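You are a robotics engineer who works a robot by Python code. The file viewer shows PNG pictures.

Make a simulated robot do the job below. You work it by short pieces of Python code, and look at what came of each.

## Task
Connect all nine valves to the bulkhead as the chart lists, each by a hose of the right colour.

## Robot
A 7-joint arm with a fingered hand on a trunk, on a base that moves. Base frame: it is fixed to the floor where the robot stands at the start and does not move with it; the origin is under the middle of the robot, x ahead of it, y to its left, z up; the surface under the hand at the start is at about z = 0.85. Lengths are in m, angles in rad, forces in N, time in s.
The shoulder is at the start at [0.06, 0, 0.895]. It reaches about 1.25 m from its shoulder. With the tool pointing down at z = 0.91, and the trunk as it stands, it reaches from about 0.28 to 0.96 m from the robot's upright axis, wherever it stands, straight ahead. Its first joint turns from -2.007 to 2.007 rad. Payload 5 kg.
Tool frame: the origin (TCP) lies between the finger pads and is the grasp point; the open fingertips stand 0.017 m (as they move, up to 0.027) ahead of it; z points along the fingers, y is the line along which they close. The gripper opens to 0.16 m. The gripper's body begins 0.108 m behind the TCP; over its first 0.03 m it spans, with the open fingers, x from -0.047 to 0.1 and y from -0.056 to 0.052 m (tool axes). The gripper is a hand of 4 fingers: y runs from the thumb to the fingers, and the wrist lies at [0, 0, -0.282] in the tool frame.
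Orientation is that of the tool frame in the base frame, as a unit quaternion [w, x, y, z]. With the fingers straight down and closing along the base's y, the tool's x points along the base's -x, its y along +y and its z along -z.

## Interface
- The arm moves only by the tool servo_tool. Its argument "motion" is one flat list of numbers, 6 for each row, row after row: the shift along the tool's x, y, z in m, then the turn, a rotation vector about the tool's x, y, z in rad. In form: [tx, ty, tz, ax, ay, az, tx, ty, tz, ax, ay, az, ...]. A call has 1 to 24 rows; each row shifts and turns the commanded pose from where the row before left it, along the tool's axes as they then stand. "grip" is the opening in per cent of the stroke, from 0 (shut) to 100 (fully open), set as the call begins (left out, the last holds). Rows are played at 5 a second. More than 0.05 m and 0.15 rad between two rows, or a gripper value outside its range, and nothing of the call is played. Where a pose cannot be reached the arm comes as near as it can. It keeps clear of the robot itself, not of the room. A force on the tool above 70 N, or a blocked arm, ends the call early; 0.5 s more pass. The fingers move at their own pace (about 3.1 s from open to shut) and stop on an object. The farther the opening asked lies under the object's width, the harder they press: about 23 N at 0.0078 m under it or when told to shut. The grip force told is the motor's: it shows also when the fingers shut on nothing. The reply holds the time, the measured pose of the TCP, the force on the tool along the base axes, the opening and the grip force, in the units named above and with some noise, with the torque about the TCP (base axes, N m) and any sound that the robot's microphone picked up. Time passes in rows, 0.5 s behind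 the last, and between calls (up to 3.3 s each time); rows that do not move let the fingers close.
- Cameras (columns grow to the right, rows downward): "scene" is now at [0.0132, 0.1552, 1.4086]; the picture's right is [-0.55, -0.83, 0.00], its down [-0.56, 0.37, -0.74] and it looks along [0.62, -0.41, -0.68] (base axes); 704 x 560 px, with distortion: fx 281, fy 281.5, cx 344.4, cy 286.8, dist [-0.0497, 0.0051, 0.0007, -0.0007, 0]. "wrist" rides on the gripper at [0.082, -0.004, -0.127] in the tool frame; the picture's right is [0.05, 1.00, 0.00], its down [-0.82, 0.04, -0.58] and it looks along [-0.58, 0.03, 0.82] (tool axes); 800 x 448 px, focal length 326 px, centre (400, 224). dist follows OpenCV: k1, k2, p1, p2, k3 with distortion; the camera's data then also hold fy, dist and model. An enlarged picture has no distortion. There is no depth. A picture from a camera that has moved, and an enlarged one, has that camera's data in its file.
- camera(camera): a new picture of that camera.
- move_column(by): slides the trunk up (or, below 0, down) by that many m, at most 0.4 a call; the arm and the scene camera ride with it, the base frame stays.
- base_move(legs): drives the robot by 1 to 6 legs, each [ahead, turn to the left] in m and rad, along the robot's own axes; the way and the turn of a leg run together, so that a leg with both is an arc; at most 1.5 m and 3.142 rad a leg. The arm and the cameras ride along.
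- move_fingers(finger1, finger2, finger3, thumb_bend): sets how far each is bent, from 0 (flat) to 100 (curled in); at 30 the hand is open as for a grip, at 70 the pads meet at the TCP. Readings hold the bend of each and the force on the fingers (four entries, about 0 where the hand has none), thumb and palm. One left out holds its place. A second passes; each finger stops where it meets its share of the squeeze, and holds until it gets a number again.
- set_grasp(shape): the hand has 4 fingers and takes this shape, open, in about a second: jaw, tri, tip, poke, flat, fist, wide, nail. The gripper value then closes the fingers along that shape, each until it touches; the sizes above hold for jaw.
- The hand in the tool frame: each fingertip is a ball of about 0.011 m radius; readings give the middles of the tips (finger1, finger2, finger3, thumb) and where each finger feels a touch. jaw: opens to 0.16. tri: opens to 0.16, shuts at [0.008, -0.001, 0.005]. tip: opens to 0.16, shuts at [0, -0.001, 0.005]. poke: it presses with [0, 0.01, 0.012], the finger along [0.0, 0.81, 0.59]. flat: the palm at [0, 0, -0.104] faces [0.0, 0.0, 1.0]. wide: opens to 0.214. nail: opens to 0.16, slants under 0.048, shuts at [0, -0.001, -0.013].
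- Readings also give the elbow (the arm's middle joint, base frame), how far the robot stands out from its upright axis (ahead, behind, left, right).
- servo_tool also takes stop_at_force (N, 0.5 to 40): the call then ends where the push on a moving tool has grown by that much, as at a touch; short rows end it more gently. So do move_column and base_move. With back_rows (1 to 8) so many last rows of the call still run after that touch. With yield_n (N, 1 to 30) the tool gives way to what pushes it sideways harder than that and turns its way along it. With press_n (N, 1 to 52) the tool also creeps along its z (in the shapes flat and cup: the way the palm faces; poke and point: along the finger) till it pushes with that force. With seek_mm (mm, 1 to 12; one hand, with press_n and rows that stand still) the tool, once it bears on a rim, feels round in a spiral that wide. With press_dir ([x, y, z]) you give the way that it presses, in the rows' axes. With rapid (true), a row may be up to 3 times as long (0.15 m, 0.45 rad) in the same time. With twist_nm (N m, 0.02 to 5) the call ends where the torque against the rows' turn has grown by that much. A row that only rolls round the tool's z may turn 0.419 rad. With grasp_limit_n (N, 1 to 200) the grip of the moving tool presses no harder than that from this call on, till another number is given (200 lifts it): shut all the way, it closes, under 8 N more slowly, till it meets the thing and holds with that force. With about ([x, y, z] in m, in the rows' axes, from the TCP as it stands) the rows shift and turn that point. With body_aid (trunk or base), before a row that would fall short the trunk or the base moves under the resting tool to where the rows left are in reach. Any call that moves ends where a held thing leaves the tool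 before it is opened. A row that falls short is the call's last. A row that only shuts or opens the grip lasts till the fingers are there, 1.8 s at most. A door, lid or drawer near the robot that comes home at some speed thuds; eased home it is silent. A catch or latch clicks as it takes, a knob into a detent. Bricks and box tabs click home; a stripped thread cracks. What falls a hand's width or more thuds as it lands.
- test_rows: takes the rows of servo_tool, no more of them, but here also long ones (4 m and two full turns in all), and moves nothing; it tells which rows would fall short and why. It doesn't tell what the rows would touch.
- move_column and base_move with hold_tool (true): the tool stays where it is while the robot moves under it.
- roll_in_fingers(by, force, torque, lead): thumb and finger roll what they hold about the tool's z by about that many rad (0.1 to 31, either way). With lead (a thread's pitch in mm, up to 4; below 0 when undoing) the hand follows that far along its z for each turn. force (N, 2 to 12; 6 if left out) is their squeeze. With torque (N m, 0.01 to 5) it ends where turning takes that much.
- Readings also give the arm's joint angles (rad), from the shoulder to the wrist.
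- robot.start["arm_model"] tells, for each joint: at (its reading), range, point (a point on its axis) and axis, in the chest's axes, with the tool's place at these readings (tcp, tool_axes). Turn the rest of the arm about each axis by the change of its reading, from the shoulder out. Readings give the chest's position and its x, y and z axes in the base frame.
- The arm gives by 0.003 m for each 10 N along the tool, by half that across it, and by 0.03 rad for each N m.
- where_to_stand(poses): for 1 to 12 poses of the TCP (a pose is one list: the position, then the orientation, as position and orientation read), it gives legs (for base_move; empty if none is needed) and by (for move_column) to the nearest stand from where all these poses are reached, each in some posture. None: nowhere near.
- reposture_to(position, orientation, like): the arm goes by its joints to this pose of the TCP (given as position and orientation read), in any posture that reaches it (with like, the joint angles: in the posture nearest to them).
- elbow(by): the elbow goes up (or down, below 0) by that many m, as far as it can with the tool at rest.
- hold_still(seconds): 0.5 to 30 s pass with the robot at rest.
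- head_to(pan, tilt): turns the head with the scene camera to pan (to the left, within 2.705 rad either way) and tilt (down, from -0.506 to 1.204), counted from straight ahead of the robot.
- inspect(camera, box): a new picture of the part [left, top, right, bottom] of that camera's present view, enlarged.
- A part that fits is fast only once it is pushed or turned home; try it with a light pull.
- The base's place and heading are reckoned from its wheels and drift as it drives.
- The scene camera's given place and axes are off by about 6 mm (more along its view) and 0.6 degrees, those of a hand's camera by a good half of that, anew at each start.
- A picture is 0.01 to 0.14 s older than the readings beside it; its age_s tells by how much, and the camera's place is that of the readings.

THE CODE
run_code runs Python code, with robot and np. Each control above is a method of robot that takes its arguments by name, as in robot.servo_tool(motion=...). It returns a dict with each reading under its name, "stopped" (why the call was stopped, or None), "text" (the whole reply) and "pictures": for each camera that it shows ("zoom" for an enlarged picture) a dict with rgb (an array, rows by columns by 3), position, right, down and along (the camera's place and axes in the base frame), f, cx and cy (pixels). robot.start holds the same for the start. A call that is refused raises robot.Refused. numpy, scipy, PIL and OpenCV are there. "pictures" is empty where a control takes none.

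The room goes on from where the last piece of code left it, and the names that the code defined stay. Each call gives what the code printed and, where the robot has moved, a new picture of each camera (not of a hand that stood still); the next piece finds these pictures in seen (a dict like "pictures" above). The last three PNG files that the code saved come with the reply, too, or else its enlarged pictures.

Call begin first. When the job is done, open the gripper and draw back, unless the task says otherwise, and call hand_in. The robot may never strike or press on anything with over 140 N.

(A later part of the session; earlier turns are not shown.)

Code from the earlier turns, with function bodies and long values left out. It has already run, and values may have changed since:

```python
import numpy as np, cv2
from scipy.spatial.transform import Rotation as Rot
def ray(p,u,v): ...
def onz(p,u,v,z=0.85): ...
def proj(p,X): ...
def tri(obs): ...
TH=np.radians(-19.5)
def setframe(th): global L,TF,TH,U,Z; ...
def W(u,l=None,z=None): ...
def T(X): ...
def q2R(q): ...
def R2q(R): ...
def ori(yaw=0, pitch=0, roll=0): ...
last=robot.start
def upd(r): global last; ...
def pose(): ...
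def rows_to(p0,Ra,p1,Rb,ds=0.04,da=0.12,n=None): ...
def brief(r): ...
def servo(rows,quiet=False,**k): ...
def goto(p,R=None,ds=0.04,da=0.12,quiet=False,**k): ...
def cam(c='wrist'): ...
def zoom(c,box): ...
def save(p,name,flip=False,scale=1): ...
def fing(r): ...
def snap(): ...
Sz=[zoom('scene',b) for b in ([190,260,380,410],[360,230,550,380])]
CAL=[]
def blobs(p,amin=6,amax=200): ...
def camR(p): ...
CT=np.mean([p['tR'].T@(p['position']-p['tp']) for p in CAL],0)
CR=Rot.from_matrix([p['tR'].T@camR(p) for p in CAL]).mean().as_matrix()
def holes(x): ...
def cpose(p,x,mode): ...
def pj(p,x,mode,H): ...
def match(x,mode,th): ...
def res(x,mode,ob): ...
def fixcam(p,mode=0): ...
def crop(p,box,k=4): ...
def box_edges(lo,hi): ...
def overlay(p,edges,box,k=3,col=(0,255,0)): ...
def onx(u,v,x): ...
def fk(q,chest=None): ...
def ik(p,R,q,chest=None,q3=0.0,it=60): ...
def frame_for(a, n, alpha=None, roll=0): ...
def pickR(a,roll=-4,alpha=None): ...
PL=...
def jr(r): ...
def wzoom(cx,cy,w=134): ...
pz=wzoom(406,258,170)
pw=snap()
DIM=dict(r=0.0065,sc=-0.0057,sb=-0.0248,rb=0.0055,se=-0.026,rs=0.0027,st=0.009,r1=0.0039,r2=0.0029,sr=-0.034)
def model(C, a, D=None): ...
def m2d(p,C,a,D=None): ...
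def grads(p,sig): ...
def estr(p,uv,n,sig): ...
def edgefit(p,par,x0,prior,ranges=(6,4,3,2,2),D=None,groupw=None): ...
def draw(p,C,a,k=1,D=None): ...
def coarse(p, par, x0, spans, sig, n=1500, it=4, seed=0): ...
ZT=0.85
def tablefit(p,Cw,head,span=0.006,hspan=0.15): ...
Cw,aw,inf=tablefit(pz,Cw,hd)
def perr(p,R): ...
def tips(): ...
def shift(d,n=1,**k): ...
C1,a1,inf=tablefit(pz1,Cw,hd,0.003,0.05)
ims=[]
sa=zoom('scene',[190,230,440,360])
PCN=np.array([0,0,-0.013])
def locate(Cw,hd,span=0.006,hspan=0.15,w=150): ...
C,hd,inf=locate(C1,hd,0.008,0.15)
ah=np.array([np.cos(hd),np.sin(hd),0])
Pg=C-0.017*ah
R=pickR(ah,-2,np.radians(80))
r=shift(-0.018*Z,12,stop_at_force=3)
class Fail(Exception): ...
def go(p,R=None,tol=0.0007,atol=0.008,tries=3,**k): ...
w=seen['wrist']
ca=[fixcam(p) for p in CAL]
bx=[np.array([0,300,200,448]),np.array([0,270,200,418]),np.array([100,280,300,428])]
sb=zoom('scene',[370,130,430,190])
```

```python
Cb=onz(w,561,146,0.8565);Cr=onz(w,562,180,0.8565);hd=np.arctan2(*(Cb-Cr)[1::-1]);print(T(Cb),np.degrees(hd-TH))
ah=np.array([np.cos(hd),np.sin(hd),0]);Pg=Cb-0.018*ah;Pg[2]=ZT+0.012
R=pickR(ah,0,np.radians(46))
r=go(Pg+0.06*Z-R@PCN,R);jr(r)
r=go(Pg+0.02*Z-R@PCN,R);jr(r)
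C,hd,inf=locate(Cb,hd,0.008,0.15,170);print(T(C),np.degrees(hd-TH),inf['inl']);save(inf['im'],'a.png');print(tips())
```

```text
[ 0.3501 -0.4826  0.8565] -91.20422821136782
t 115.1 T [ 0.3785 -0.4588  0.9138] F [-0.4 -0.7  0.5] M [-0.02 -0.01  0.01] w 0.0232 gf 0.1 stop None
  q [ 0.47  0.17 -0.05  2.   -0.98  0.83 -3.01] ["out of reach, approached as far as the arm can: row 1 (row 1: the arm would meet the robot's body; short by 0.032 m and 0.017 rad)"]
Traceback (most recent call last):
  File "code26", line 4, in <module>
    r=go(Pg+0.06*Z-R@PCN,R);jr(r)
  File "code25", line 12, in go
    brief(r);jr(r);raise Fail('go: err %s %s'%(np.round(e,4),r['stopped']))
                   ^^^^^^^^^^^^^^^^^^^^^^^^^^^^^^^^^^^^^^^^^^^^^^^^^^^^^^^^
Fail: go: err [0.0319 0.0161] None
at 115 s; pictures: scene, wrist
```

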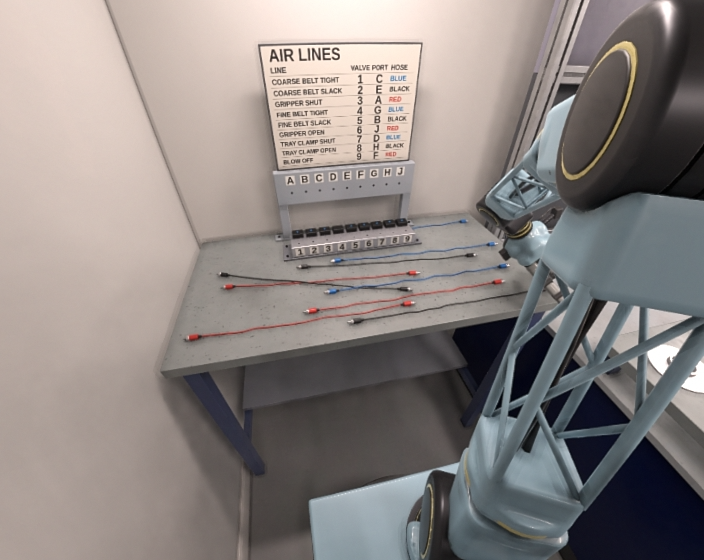

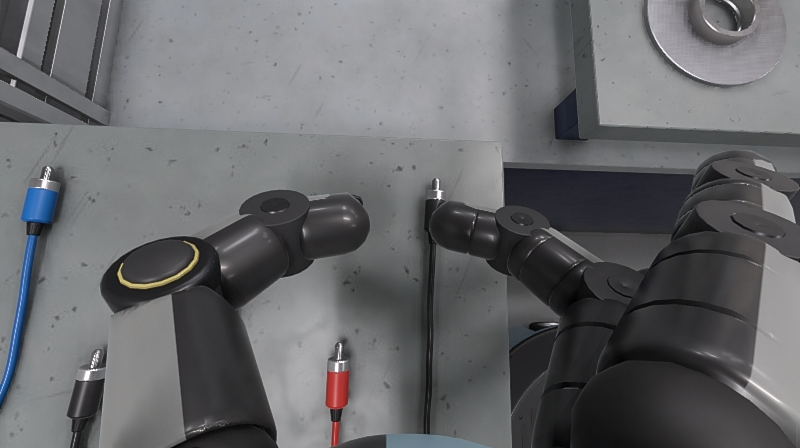

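```python
for ch in (0.75,0.85,0.95,1.05,1.15):
    for q3 in (-0.4,0,0.4):
        q,e=ik(Pg+0.04*Z-R@PCN,R,last['joint angles'],ch,q3);print(ch,q3,q.round(2),round(e,4))
def test(p,R):
    return robot.test_rows(motion=[float(x) for row in rows_to(*pose(),p,R,0.1,0.3) for x in row])['text']
print(test(Pg+0.04*Z-R@PCN,R))
```

```text
0.75 -0.4 [ 0.19  0.07 -0.4   1.93 -0.83  0.87  3.04] 0.0
0.75 0 [ 0.57  0.07  0.    1.93 -0.86  0.89  3.07] 0.0
0.75 0.4 [ 0.95  0.07  0.4   1.93 -0.9   0.92  3.09] 0.0
0.85 -0.4 [ 0.2   0.17 -0.4   2.06 -0.95  0.71 -3.03] 0.0
0.85 0 [ 0.57  0.15 -0.    2.06 -1.03  0.77 -2.97] 0.0
0.85 0.4 [ 0.93  0.17  0.4   2.06 -1.09  0.82 -2.93] 0.0
0.95 -0.4 [ 0.22  0.31 -0.4   2.15 -1.15  0.57 -2.74] 0.0
0.95 0 [ 0.57  0.28  0.    2.15 -1.26  0.67 -2.67] 0.0
0.95 0.4 [ 0.92  0.31  0.4   2.15 -1.34  0.78 -2.62] 0.0
1.05 -0.4 [ 0.23  0.48 -0.4   2.19 -1.43  0.47 -2.35] 0.0
1.05 0 [ 0.57  0.45 -0.    2.19 -1.53  0.64 -2.32] 0.0
1.05 0.4 [ 0.91  0.48  0.4   2.19 -1.6   0.8  -2.32] 0.0
1.15 -0.4 [ 0.23  0.69 -0.4   2.19 -1.77  0.43 -1.91] 0.0
1.15 0 [ 0.57  0.65 -0.    2.19 -1.79  0.65 -2.  ] 0.0
1.15 0.4 [ 0.91  0.69  0.4   2.19 -1.83  0.88 -2.08] 0.0
every row is in reach
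fingertips at the last pose, as now bent (base frame): [[0.044, -0.53, 0.927], [0.146, -0.549, 0.904], [0.059, -0.49, 0.885], [0.191, -0.566, 0.905]]
at 115 s; pictures: scene, wrist
```

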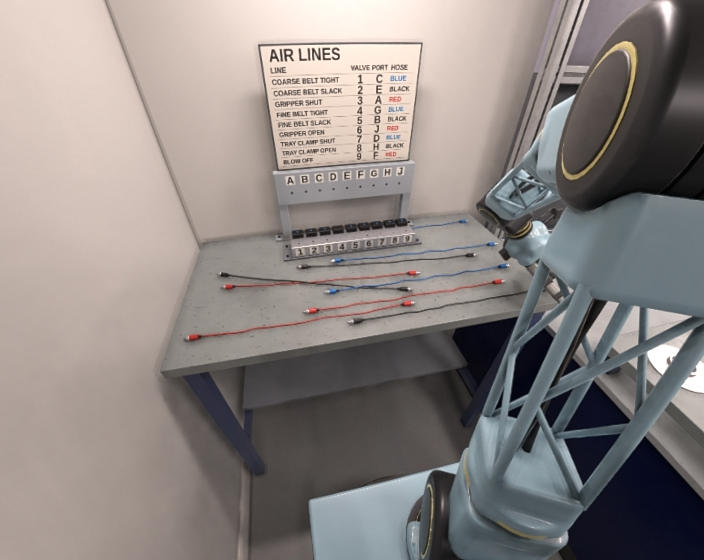

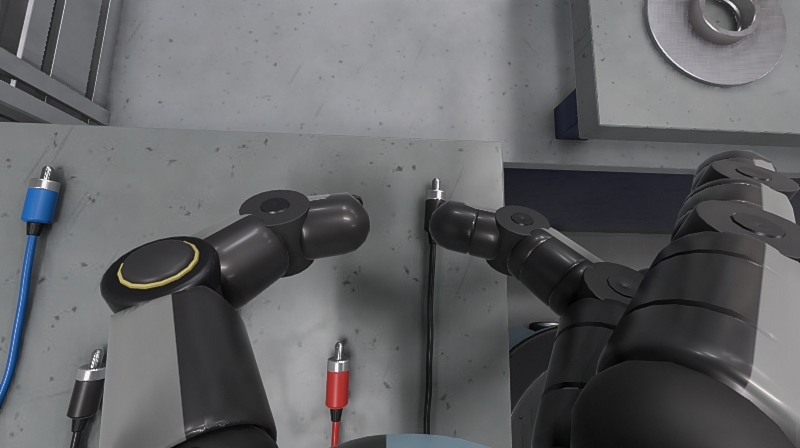

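```python
def trunk(z,hold=True):
    d=z-last['chest position'][2]
    if abs(d)>0.01:
        r=upd(robot.move_column(by=float(d),hold_tool=hold))
        if r['stopped']:print(r['text']);raise Fail('trunk')
trunk(1.0)
r=go(Pg+0.05*Z-R@PCN,R);jr(r)
r=go(Pg+0.02*Z-R@PCN,R);jr(r)
C,hd,inf=locate(Cb,hd,0.008,0.15,170);print(T(C),np.degrees(hd-TH),inf['inl']);save(inf['im'],'a.png');print(tips())
```

```text
q [ 0.45  0.35 -0.13  2.17 -1.33  0.61 -2.55] []
  q [ 0.44  0.4  -0.15  2.18 -1.4   0.59 -2.45] []
[ 0.3503 -0.4839  0.8569] -92.90565800285376 0.6935483870967742
[[ 0.2241 -0.4816  0.9043]
 [ 0.3262 -0.4649  0.8812]
 [ 0.2244 -0.4386  0.8637]
 [ 0.3748 -0.4649  0.8824]]
at 123 s; pictures: scene, wrist, a.png
```

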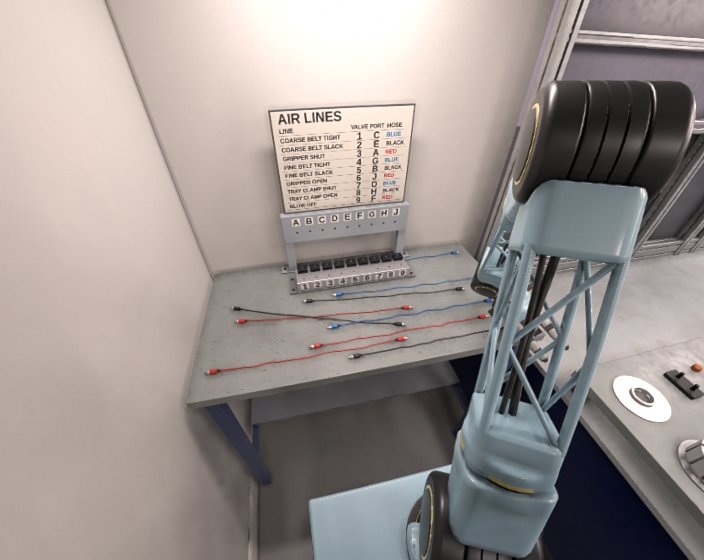

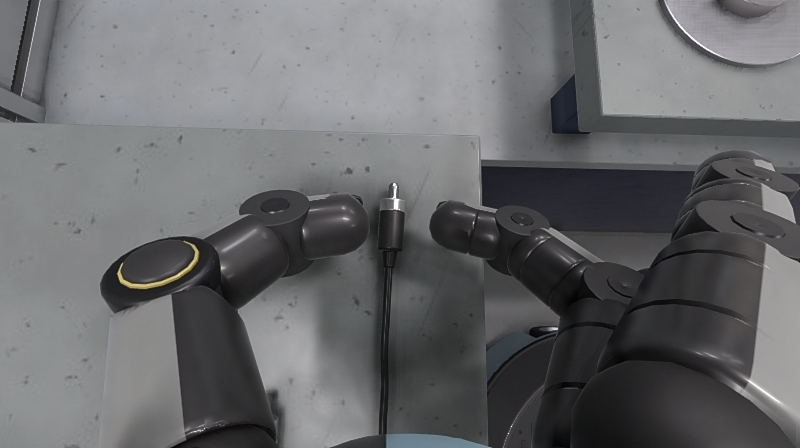

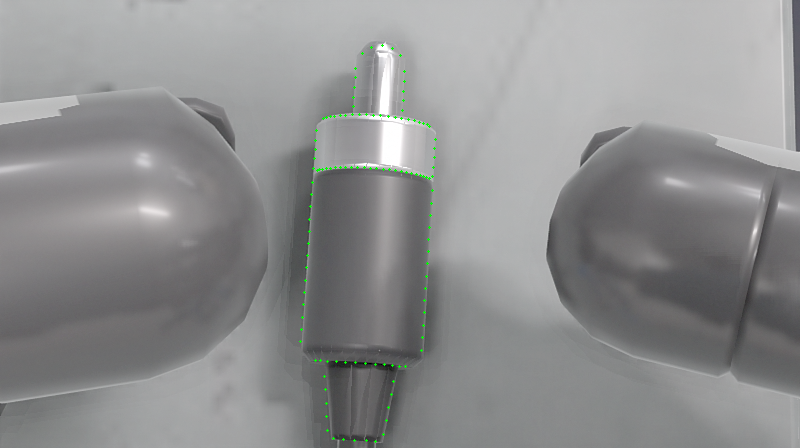

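```python
def rig(p):
    tp,tR=pose();p['pos0']=p['position'];p['R0']=camR(p);R=tR@CR
    p.update(position=tp+tR@CT,right=R[:,0],down=R[:,1],along=R[:,2],tp=tp,tR=tR);return p
def wzoom(cx,cy,w=134):
    h=w*448/800
    x0=np.clip(cx-w/2,0,800-w);y0=np.clip(cy-h/2,0,448-h)
    return rig(zoom('wrist',[round(x0),round(y0),round(x0)+w,round(y0)+round(h)]))
def wcam():
    p0,R0_=pose();R=R0_@CR
    return dict(position=p0+R0_@CT,right=R[:,0],down=R[:,1],along=R[:,2],f=326.4,cx=400,cy=224)
C,hd,inf=locate(C,hd,0.008,0.1,180);print(T(C),np.degrees(hd-TH),inf['inl'],T(inf['p']['position']-inf['p']['pos0']))
ah=np.array([np.cos(hd),np.sin(hd),0]);Pg=C-0.018*ah;Pg[2]=ZT+0.012
R=pickR(ah,0,np.radians(46))
r=go(Pg+0.008*Z-R@PCN,R)
r=shift(-0.014*Z,10,stop_at_force=3);print(tips(),r.get('touch'));fing(r)
pa=wzoom(400,205,170)
def still(n): return [[0]*6]*n
def pdir(d): return [float(x) for x in pose()[1].T@np.array(d)]
r=servo(still(6),grip=0,grasp_limit_n=5,press_n=3,press_dir=pdir(-Z));fing(r);print(r.get('touch'),tips())
pb=wzoom(400,205,170)
save(np.vstack([pa['rgb'],pb['rgb']]),'a.png')
```

```text
[ 0.3532 -0.4813  0.8582] -93.07720201634595 0.7903225806451613 [0.0025 0.0027 0.0015]
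t 127.6 T [ 0.3537 -0.4725  0.8549] F [ 0.5 -0.8  1.5] M [-0.02  0.02  0.  ] w 0.0248 gf 0.0 stop stopped in row 8: the force on the tool changed by as much as was asked; the commanded pose now lies on the row's line, as far along as the tool got
[[ 0.2283 -0.4766  0.8857]
 [ 0.3309 -0.4629  0.863 ]
 [ 0.2299 -0.4339  0.8449]
 [ 0.3794 -0.4643  0.8645]] [None, None, None, [-0.0083, -0.0167, -0.0028]]
[1.0, 69.0, 1.0, 54.0] [[0.0293, 0.125, -0.0149], [-0.0003, 0.0233, -0.0117], [-0.0298, 0.1257, -0.0155], [-0.0002, -0.0253, -0.0135]] 0.0248 [0.0, 0.0, 0.0, 0.0, 1.2, 0.1] 0.0
t 130.9 T [ 0.3525 -0.4718  0.8538] F [-0.5 -0.1  3.4] M [ 0.03 -0.04 -0.01] w 0.0057 gf 5.2 stop None
[20.0, 74.0, 19.0, 58.0] [[0.0297, 0.1043, 0.0001], [0.0002, 0.012, -0.0111], [-0.0298, 0.1039, 0.0002], [0.0001, -0.0174, -0.0135]] 0.0057 [0.0, 4.4, 0.1, 0.1, 6.1, 0.0] 5.2
[None, [-0.0034, 0.0034, -0.0096], None, [-0.0034, -0.0076, -0.0078]] [[ 0.2472 -0.4877  0.8742]
 [ 0.3409 -0.4636  0.8619]
 [ 0.2499 -0.4452  0.8326]
 [ 0.3703 -0.4633  0.8636]]
at 131 s; pictures: scene, wrist, a.png
```

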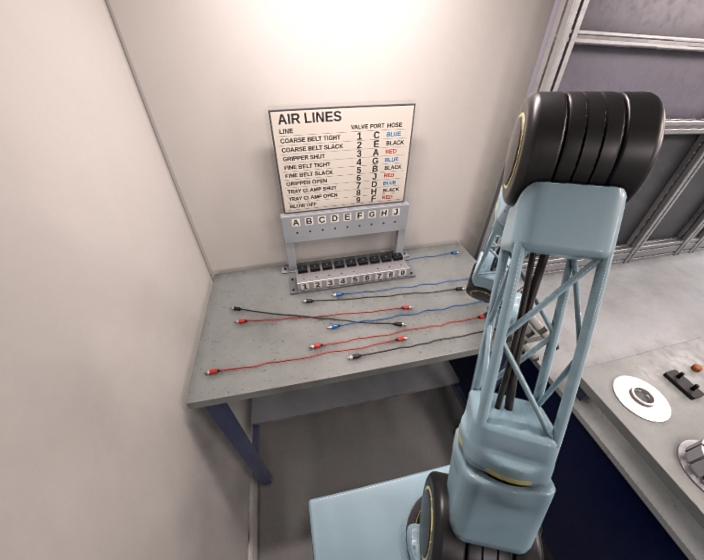

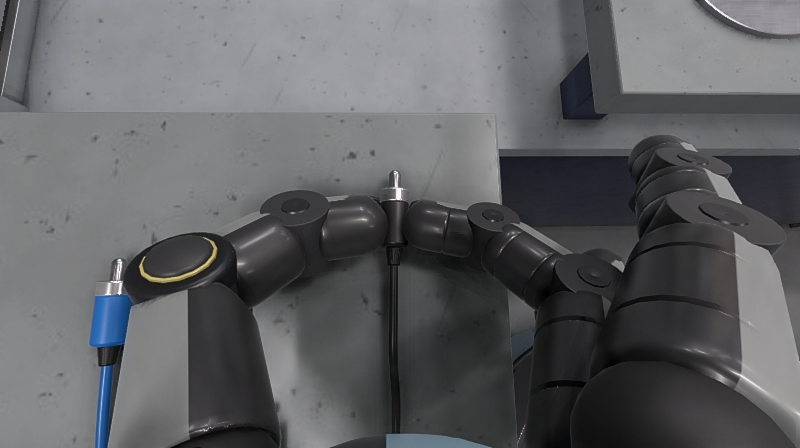

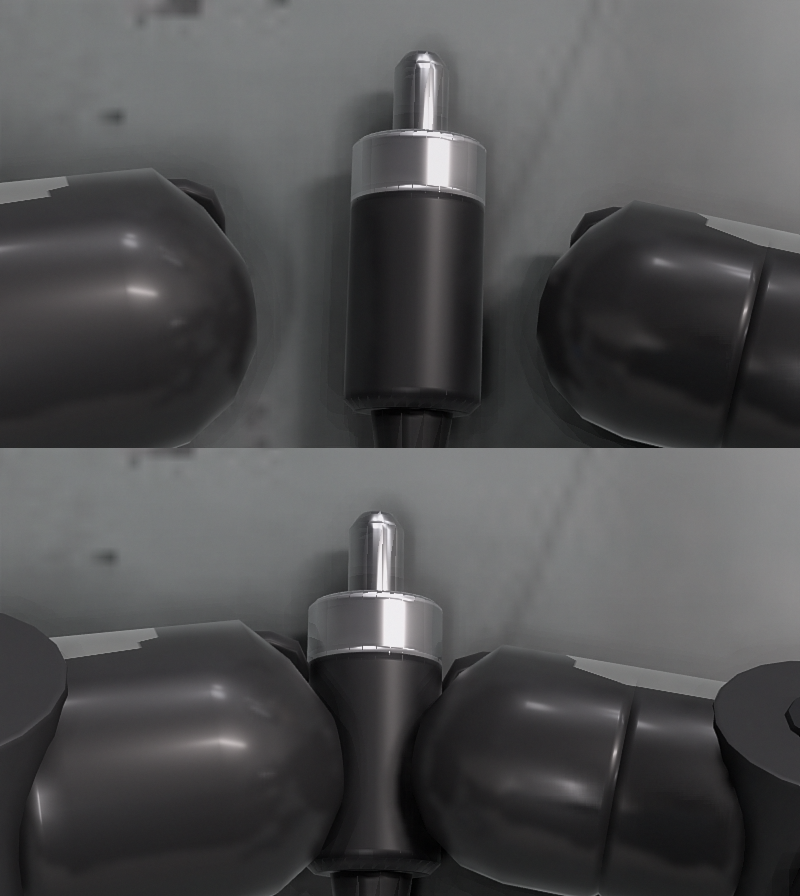

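```python
r=shift(0.024*Z,6);fing(r);print(r.get('touch'));jr(r)
pc_=wzoom(400,205,170)
r=upd(robot.hold_still(seconds=3));fing(r);print(r.get('touch'))
pd_=wzoom(400,205,170)
save(np.vstack([pc_['rgb'],pd_['rgb']]),'a.png')
```

```text
t 132.6 T [ 0.354  -0.4715  0.8781] F [ 0.5  1.  -0.5] M [-0.01  0.03 -0.03] w 0.0041 gf 3.1 stop None
[10.0, 74.0, 14.0, 59.0] [[0.0298, 0.1142, -0.0061], [-0.0001, 0.0106, -0.0118], [-0.0306, 0.1095, -0.0045], [-0.0002, -0.0176, -0.0143]] 0.0041 [0.0, 2.1, 0.0, 0.0, 2.1, 0.1] 3.1
[None, [-0.0031, 0.0028, -0.0042], None, [-0.0025, -0.0073, -0.0042]]
  q [ 0.43  0.4  -0.15  2.17 -1.36  0.61 -2.46] []
[8.0, 74.0, 14.0, 59.0] [[0.0305, 0.1162, -0.0081], [0.0003, 0.0109, -0.0116], [-0.0306, 0.1095, -0.0045], [0.0, -0.0171, -0.013]] 0.0033 [0.0, 3.0, 0.0, 0.0, 3.0, 0.1] 2.9
[None, [-0.0032, 0.0043, -0.0042], None, [-0.0028, -0.0081, -0.0043]]
at 136 s; pictures: scene, wrist, a.png
```

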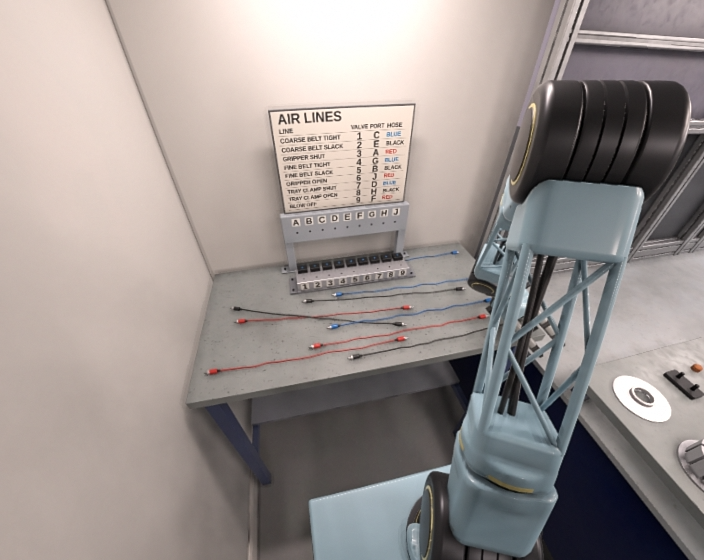

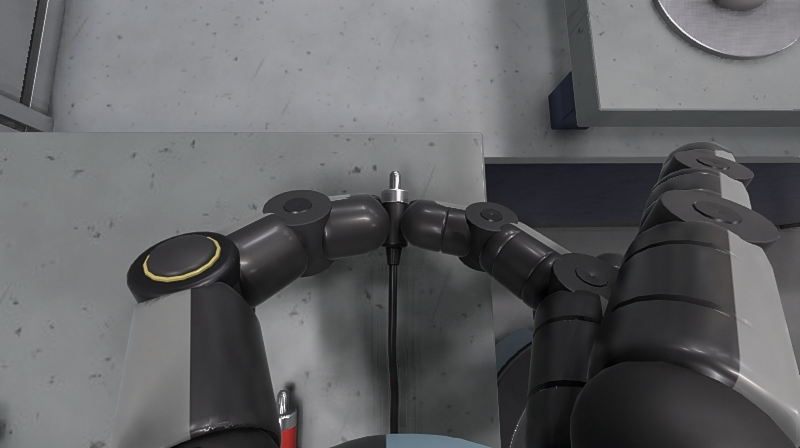

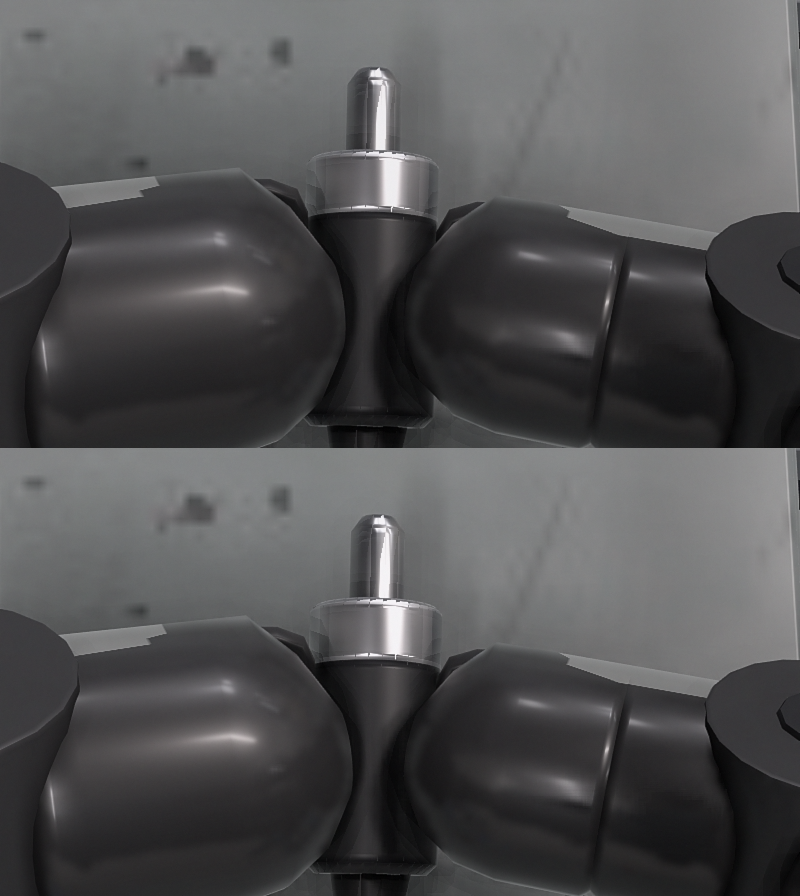

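```python
r=shift(0.02*Z,4);r=shift(W(0.02,0.03,0),4)
ims=[]
for gl in (10,20):
    r=servo(still(8),grip=0,grasp_limit_n=gl);fing(r);print(r.get('touch'))
    r=upd(robot.hold_still(seconds=2));fing(r);print(r.get('touch'))
    ph=wzoom(397,210,170);ims.append(ph['rgb'])
save(np.vstack(ims),'a.png')
```

```text
t 137.0 T [ 0.3542 -0.4715  0.8972] F [-0.5  0.5 -0.4] M [ 0.04 -0.01  0.04] w 0.0033 gf 3.2 stop None
t 138.3 T [ 0.3734 -0.4435  0.8976] F [ 0.3 -0.6  0.1] M [ 0.03 -0.01  0.03] w 0.0034 gf 3.1 stop None
t 140.3 T [ 0.3737 -0.443   0.8975] F [0.4 0.4 0. ] M [-0.02  0.02  0.  ] w 0.0029 gf 4.3 stop None
[14.0, 74.0, 19.0, 59.0] [[0.0298, 0.1088, -0.0021], [0.0003, 0.0109, -0.0116], [-0.0297, 0.1043, 0.0003], [-0.0001, -0.017, -0.014]] 0.0029 [0.0, 4.1, 0.0, 0.0, 4.2, 0.0] 4.3
[None, [-0.0033, 0.0042, -0.0041], None, [-0.0021, -0.008, -0.0027]]
[14.0, 74.0, 19.0, 59.0] [[0.0298, 0.1088, -0.0021], [0.0003, 0.0109, -0.0116], [-0.0297, 0.1043, 0.0003], [-0.0001, -0.017, -0.014]] 0.0029 [0.1, 4.1, 0.1, 0.0, 4.1, 0.0] 4.1
[None, [-0.0032, 0.0047, -0.0042], None, [-0.002, -0.0081, -0.0035]]
t 144.0 T [ 0.3737 -0.443   0.8975] F [-0.4 -0.1 -0.3] M [-0.    0.01  0.02] w 0.0023 gf 9.2 stop None
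[17.0, 74.0, 27.0, 59.0] [[0.0298, 0.1059, 0.0002], [0.0003, 0.0109, -0.0116], [-0.0296, 0.0939, 0.0033], [-0.0008, -0.0169, -0.0131]] 0.0023 [0.0, 8.2, 0.0, 0.0, 8.2, 0.0] 9.2
[None, [-0.0031, 0.0041, -0.0024], None, [-0.0015, -0.0081, -0.0033]]
[17.0, 74.0, 27.0, 59.0] [[0.0298, 0.1059, 0.0002], [0.0003, 0.0109, -0.0116], [-0.0296, 0.0939, 0.0033], [-0.0008, -0.0169, -0.0131]] 0.0023 [0.0, 8.1, 0.0, 0.1, 8.2, 0.0] 9.1
[None, [-0.0036, 0.0035, -0.0011], None, [-0.0018, -0.0077, -0.0034]]
at 146 s; pictures: scene, wrist, a.png
```

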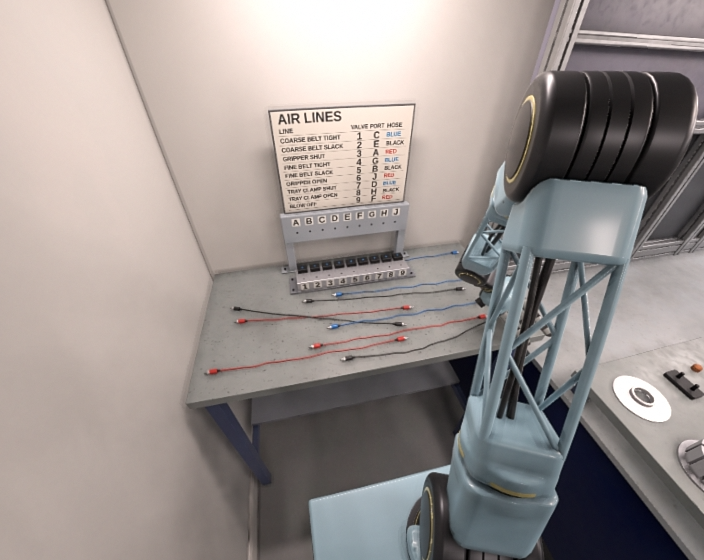

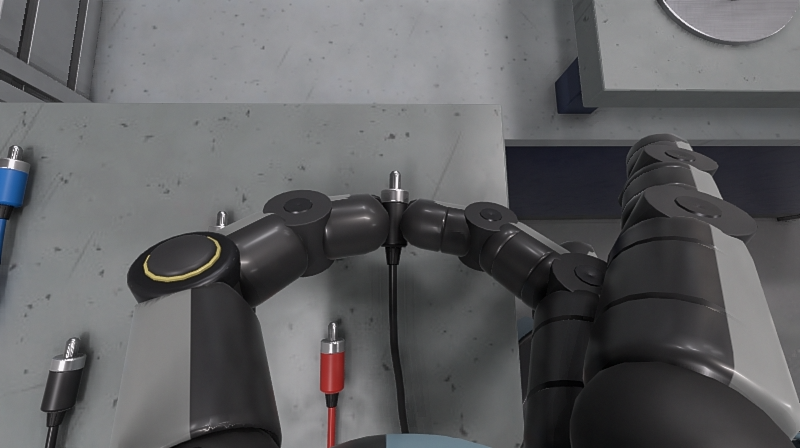

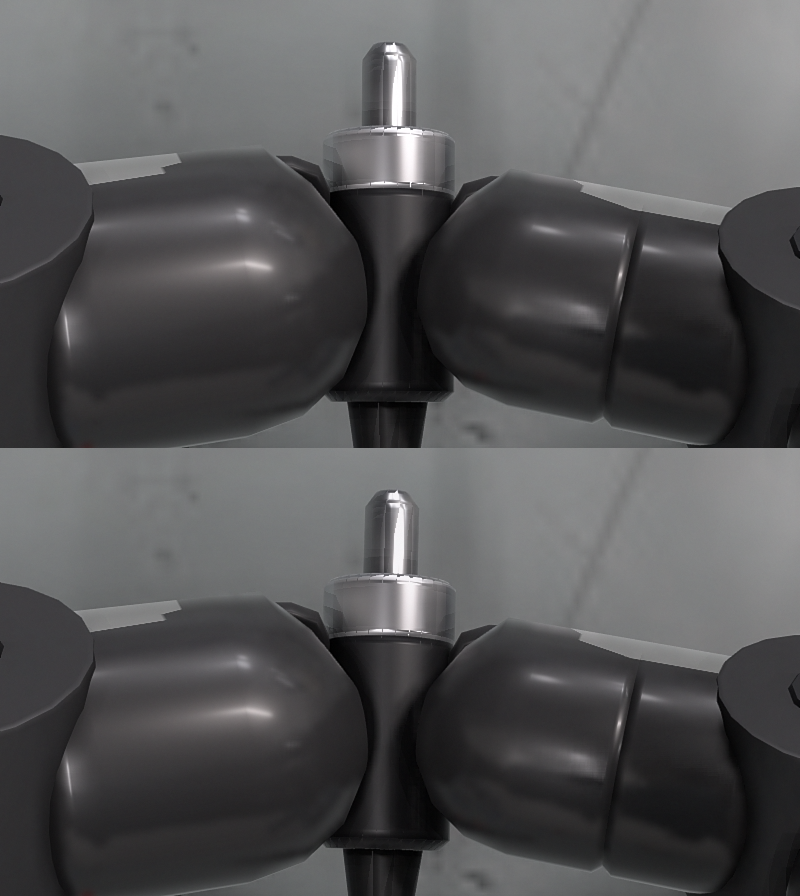

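```python
r=shift(-0.015*Z,3)
r=upd(robot.move_fingers(finger1=0,finger3=0));fing(r);print(r.get('touch'),r['stopped'],r['shape'])
r=upd(robot.hold_still(seconds=2));fing(r);print(r.get('touch'))
ph2=wzoom(397,210,170);save(ph2,'a.png')
```

```text
t 147.0 T [ 0.3738 -0.4414  0.883 ] F [ 0.5 -0.8 -0.5] M [-0.01 -0.01 -0.01] w 0.0023 gf 9.3 stop None
[3.0, 74.0, 7.0, 59.0] [[0.0306, 0.1229, -0.0125], [0.0003, 0.0109, -0.0116], [-0.029, 0.1196, -0.0115], [-0.0008, -0.0169, -0.0131]] 0.1273 [0.1, 8.1, 0.0, 0.1, 8.0, 0.0] 8.2
[None, [-0.0033, 0.0037, -0.002], None, [-0.0013, -0.008, -0.0015]] None fingers
[2.0, 74.0, 4.0, 59.0] [[0.0294, 0.1228, -0.0132], [0.0003, 0.0109, -0.0116], [-0.0302, 0.1232, -0.0132], [-0.0008, -0.0169, -0.0131]] 0.1278 [0.1, 8.1, 0.0, 0.0, 8.1, 0.0] 8.0
[None, [-0.0025, 0.0047, -0.0027], None, [-0.0019, -0.0086, -0.0021]]
at 150 s; pictures: scene, wrist, a.png
```

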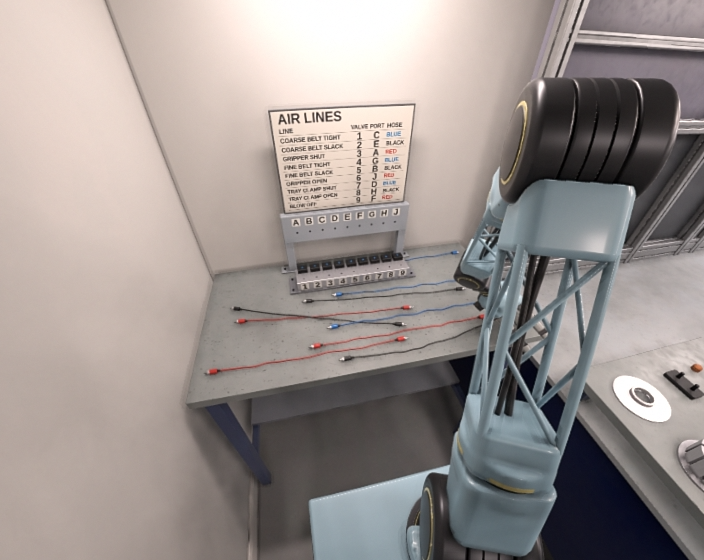

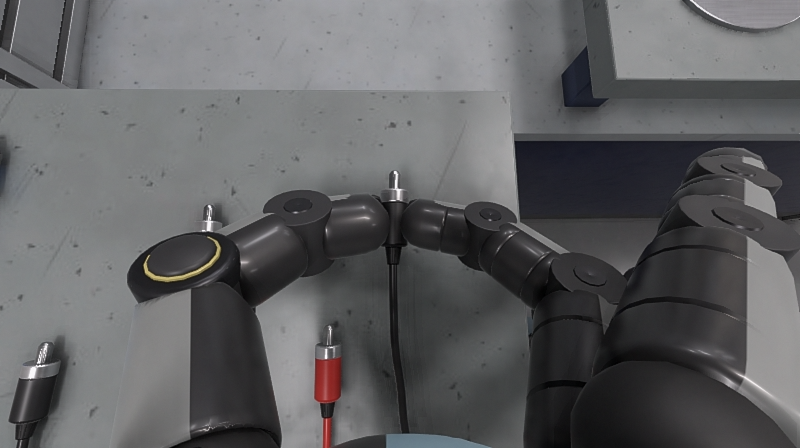

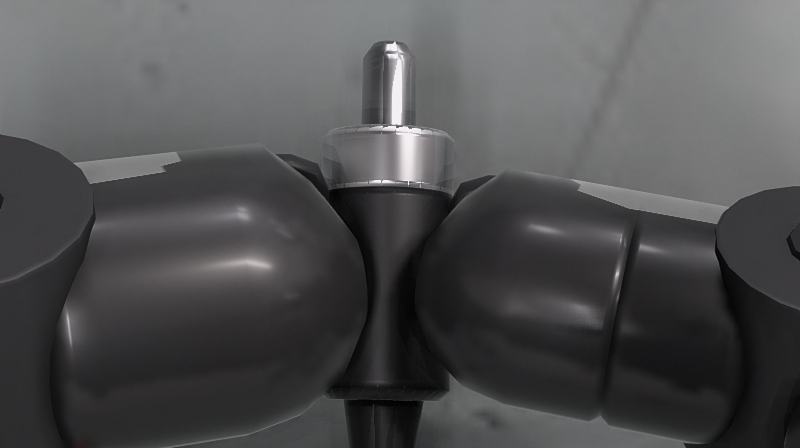

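```python
def model(C,a,D=None):
    D=D or DIM
    v=-(C-0.012*a);w=v-a*(v@a);dist=np.linalg.norm(w);w/=dist;t=np.cross(a,w)
    P=[];Tg=[];G=[]
    def side(s0,r0,s1,r1,n,g):
        for sg in(1,-1):
            f=np.linspace(0,1,n)[:,None];rr=r0+(r1-r0)*f;c=rr/dist
            p=C+a*(s0+(s1-s0)*f)+rr*(c*w+sg*np.sqrt(1-c*c)*t)
            P.append(p);Tg.append(np.tile(p[-1]-p[0],(n,1)));G.extend([g]*n)
    def arc(s,r,n,g,lim=68):
        th=np.radians(np.linspace(-lim,lim,n))[:,None]
        P.append(C+a*s+r*(np.cos(th)*w+np.sin(th)*t));Tg.append(-np.sin(th)*w+np.cos(th)*t);G.extend([g]*n)
    side(D['sc']-0.001,D['r'],D['sb']+0.0008,D['r'],14,0)
    side(-0.001,D['r'],D['sc']+0.0006,D['r'],7,1)
    side(0.002,D['rs'],D['st']-0.002,D['rs'],6,2)
    side(D['se']-0.0015,D['r1']-0.0002,D['sr']+0.0008,D['r2']+0.0001,5,3)
    arc(D['sc'],D['r'],24,4,72)
    arc(0,D['r']-0.0003,20,5)
    arc(D['se'],D['rb'],12,6,60)
    arc(D['sr'],D['r2'],5,7,50)
    arc(D['st'],0.0016,5,8,45)
    return np.vstack(P),np.vstack(Tg),np.array(G)
keys=['sc','se','rs','st','r1','r2','sr']
for p,Ci,hi in ((pz,Cw,np.arctan2(aw[1],aw[0])),(pa,C,hd)):
    o=p['position'];Rc=camR(p)
    def par(x):
        a=np.array([np.cos(x[2]),np.sin(x[2]),0]);D=dict(DIM);D.update(zip(keys,x[4:]))
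        return Rc.T@(np.array([x[0],x[1],x[3]])-o),Rc.T@a,D
    C_,a_,inf=tablefit(p,Ci,hi,0.004,0.05)
    x0=np.r_[C_[0],C_[1],np.arctan2(a_[1],a_[0]),C_[2],[DIM[k] for k in keys]]
    x,inf=edgefit(p,par,x0,np.r_[0.01,0.01,0.2,0.005,[0.0005]*7])
    print(x[3],dict(zip(keys,(x[4:]*1000).round(2))),inf['inl'])
    save(draw(p,*par(x)[:2],2,par(x)[2]),'a.png')
pt=dict(position=CT,right=CR[:,0],down=CR[:,1],along=CR[:,2])
def at(al,sk): return np.array([np.sin(al)*np.cos(sk),np.sin(sk),np.cos(al)*np.cos(sk)])
def handfit(p,x0=None,spans=(0.004,0.002,0.003,0.15,0.1),sig=5):
    # x: along, y, across (n), alpha, skew; reference point is 16 mm behind the collar face
    if x0 is None:x0=np.array([0,-0.002,0.007,np.radians(46),0])
    def tl(x):
        a=at(x[3],x[4]);a0=at(np.radians(46),0);n0=np.array([-a0[2],0,a0[0]])
        return PCN+x[0]*a0+x[2]*n0+[0,x[1],0]+0.017*a,a
    def par(x):
        c,a=tl(x);return CR.T@(c-CT),CR.T@a
    x=x0
    if sig:x,s=coarse(p,par,x0,spans,sig,n=900)
    x,inf=edgefit(p,par,x,np.array([0.005,0.005,0.004,0.15,0.15]),groupw=[0.25,1,0.8,0.7,1,1,0.7,0.7,0.7])
    inf['im']=draw(p,*par(x));inf['x']=x
    return (*tl(x),inf)
for p in (pb,pd_,ph,ph2):
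    Ct,A_t,inf=handfit(p);print(Ct,A_t,(inf['x'][:3]*1000).round(2),np.degrees(inf['x'][3:]).round(1),round(inf['inl'],2))
save(cv2.resize(inf['im'],None,fx=2,fy=2),'b.png')
```

```text
0.858681268372769 {'sc': np.float64(-5.91), 'se': np.float64(-26.04), 'rs': np.float64(2.76), 'st': np.float64(8.88), 'r1': np.float64(3.87), 'r2': np.float64(2.69), 'sr': np.float64(-33.86)} 0.9461538461538461
0.857550366236324 {'sc': np.float64(-5.95), 'se': np.float64(-26.39), 'rs': np.float64(2.74), 'st': np.float64(9.01), 'r1': np.float64(3.67), 'r2': np.float64(2.8), 'sr': np.float64(-33.99)} 0.7153846153846154
[ 0.0084 -0.0035  0.0023] [ 0.7275 -0.0236  0.6857] [-0.29 -3.11  5.4 ] [46.7 -1.4] 0.53
[ 0.0063 -0.0034  0.0047] [ 0.7356 -0.0207  0.6771] [-0.18 -3.05  8.72] [47.4 -1.2] 0.47
[ 0.0061 -0.0034  0.0052] [ 0.7405 -0.0149  0.6719] [ 0.04 -3.17  9.37] [47.8 -0.9] 0.57
[ 0.0062 -0.0036  0.0055] [ 0.7545 -0.0247  0.6559] [ 0.33 -3.16  9.87] [49.  -1.4] 0.52
at 150 s; pictures: a.png, b.png
```

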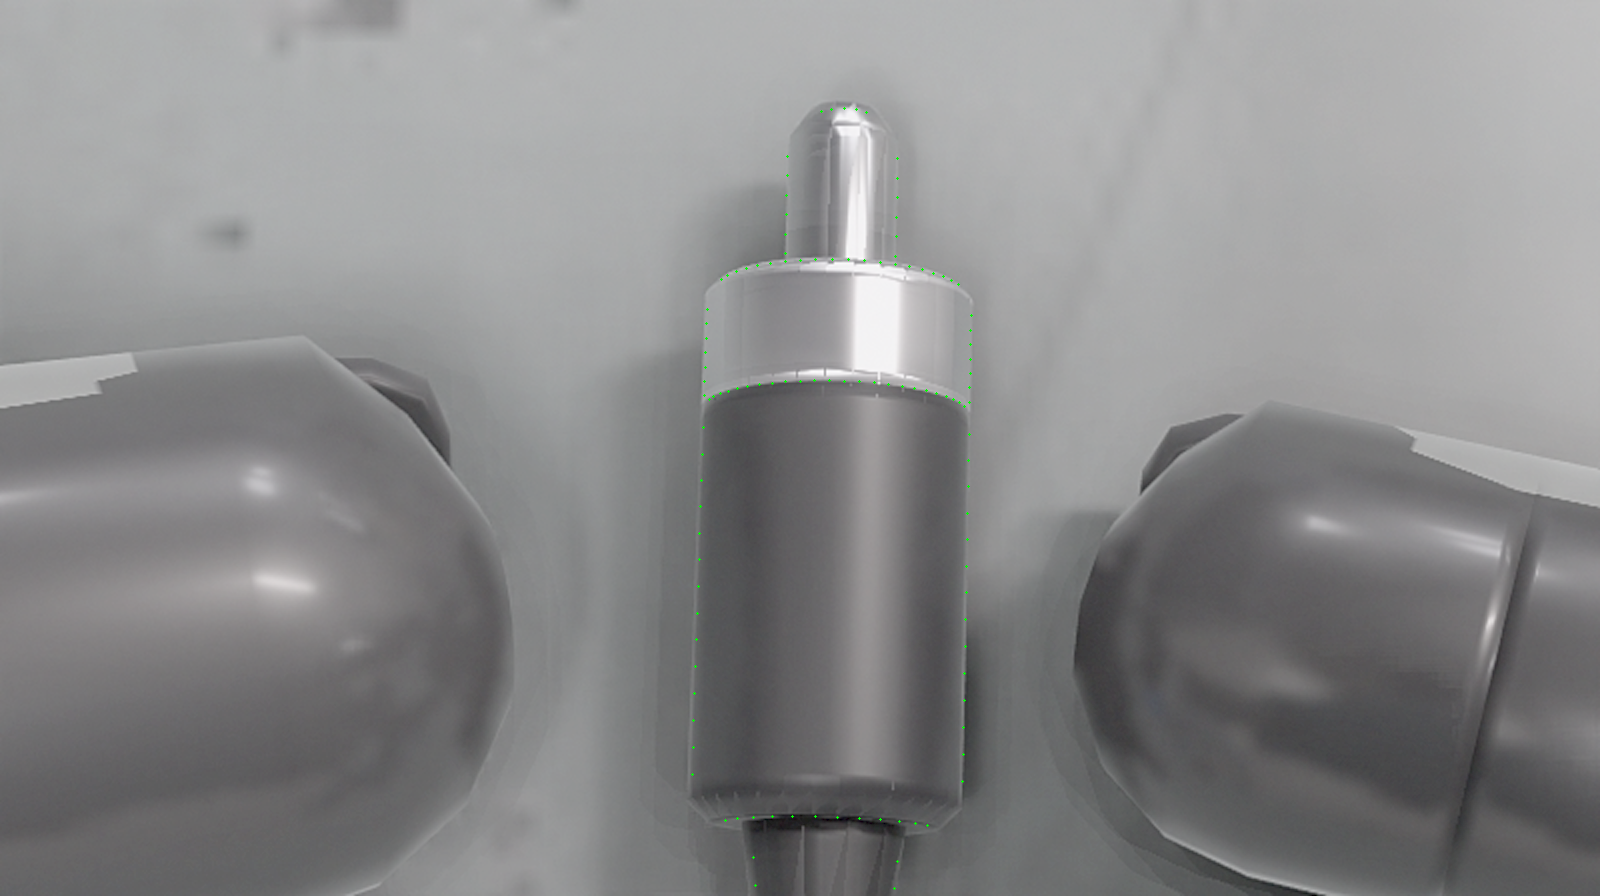

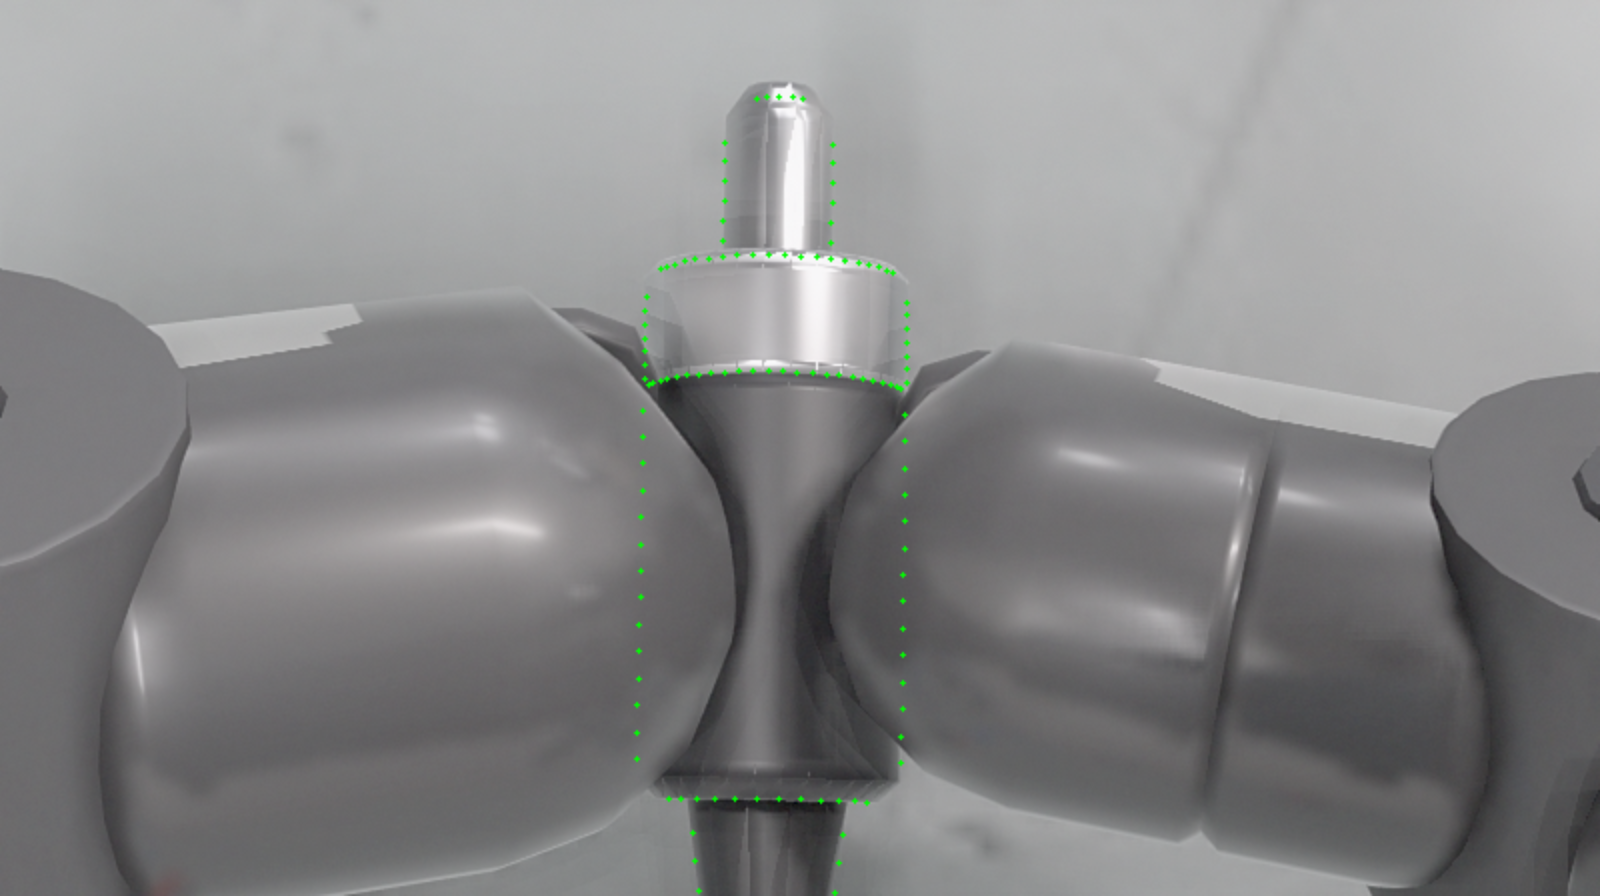

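```python
DIM.update(sc=-0.006,se=-0.0262,rs=0.00275,st=0.0092,r1=0.0038,r2=0.00275,sr=-0.034)
Ct,A_t,inf=handfit(ph2);HX=inf['x'];print(HX,inf['inl'])
def toolR(A_t,a,n):
    # tool orientation that puts the held plug's axis on a, with the across direction toward n
    yt=np.array([0,1.,0]);yt=yt-A_t*(yt@A_t);yt/=np.linalg.norm(yt);nt=np.cross(A_t,yt)
    n=np.array(n,float);n=n-a*(n@a);n/=np.linalg.norm(n)
    return np.stack([a,np.cross(n,a),n],1)@np.stack([A_t,yt,nt],1).T
def nv(psi): return W(np.cos(np.radians(psi)),np.sin(np.radians(psi)),0)
Rv=toolR(A_t,-Z,nv(22));print(T(Rv.T),np.linalg.det(Rv))
def track(p1,Rb,n=8):
    p0,Ra=pose();q=last['joint angles'];rv=Rot.from_matrix(Ra.T@Rb).as_rotvec()
    for f in np.linspace(0,1,n+1)[1:]:
        q,e=ik(p0+f*(p1-p0),Ra@Rot.from_rotvec(rv*f).as_matrix(),q,q3=last['joint angles'][2]);print(q.round(2),round(e,4))
r=shift(W(0.02,0.02,0.10),6);fing(r)
track(W(0.48,-0.2,1.12),Rv);print(test(W(0.48,-0.2,1.12),Rv))
```

```text
[ 0.0005 -0.0032  0.0095  0.8523 -0.02  ] 0.4461538461538462
[[-0.616  -0.2326 -0.7526]
 [-0.3745  0.927   0.02  ]
 [ 0.693   0.2942 -0.6581]] 0.9999999999999998
t 151.7 T [ 0.3921 -0.4213  0.9836] F [-0.6  0.5 -1.1] M [-0.01 -0.04  0.01] w 0.1278 gf 8.6 stop None
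[2.0, 74.0, 4.0, 59.0] [[0.0294, 0.1228, -0.0132], [0.0003, 0.0109, -0.0116], [-0.0302, 0.1232, -0.0132], [-0.0008, -0.0169, -0.0131]] 0.1278 [0.1, 8.1, 0.0, 0.0, 8.0, 0.0] 8.6
[ 0.4   0.21 -0.06  2.01 -0.76  0.8  -2.89] 0.0
[ 0.42  0.18 -0.06  1.96 -0.47  0.82 -2.99] 0.0
[ 0.46  0.15 -0.06  1.92 -0.2   0.85 -3.06] 0.0
[ 0.5   0.12 -0.06  1.91  0.05  0.87 -3.11] 0.0
[ 0.53  0.09 -0.06  1.92  0.29  0.88 -3.14] 0.0
[ 0.57  0.06 -0.06  1.96  0.53  0.89  3.12] 0.0
[ 0.59  0.03 -0.06  2.02  0.78  0.88  3.08] 0.0
[ 0.6  -0.01 -0.06  2.1   1.04  0.87  3.04] 0.0
would fall short: row 3, 4, 5, 6, 7 (row 3: the arm would meet the robot's body; short by 0.035 m and 0.244 rad; another posture of the arm reaches the last pose; with body_aid the robot looks for a place from which the rows are in reach)
fingertips at the last pose, as now bent (base frame): [[0.35, -0.233, 1.107], [0.374, -0.345, 1.126], [0.39, -0.233, 1.152], [0.374, -0.373, 1.127]]
at 152 s; pictures: scene, wrist
```

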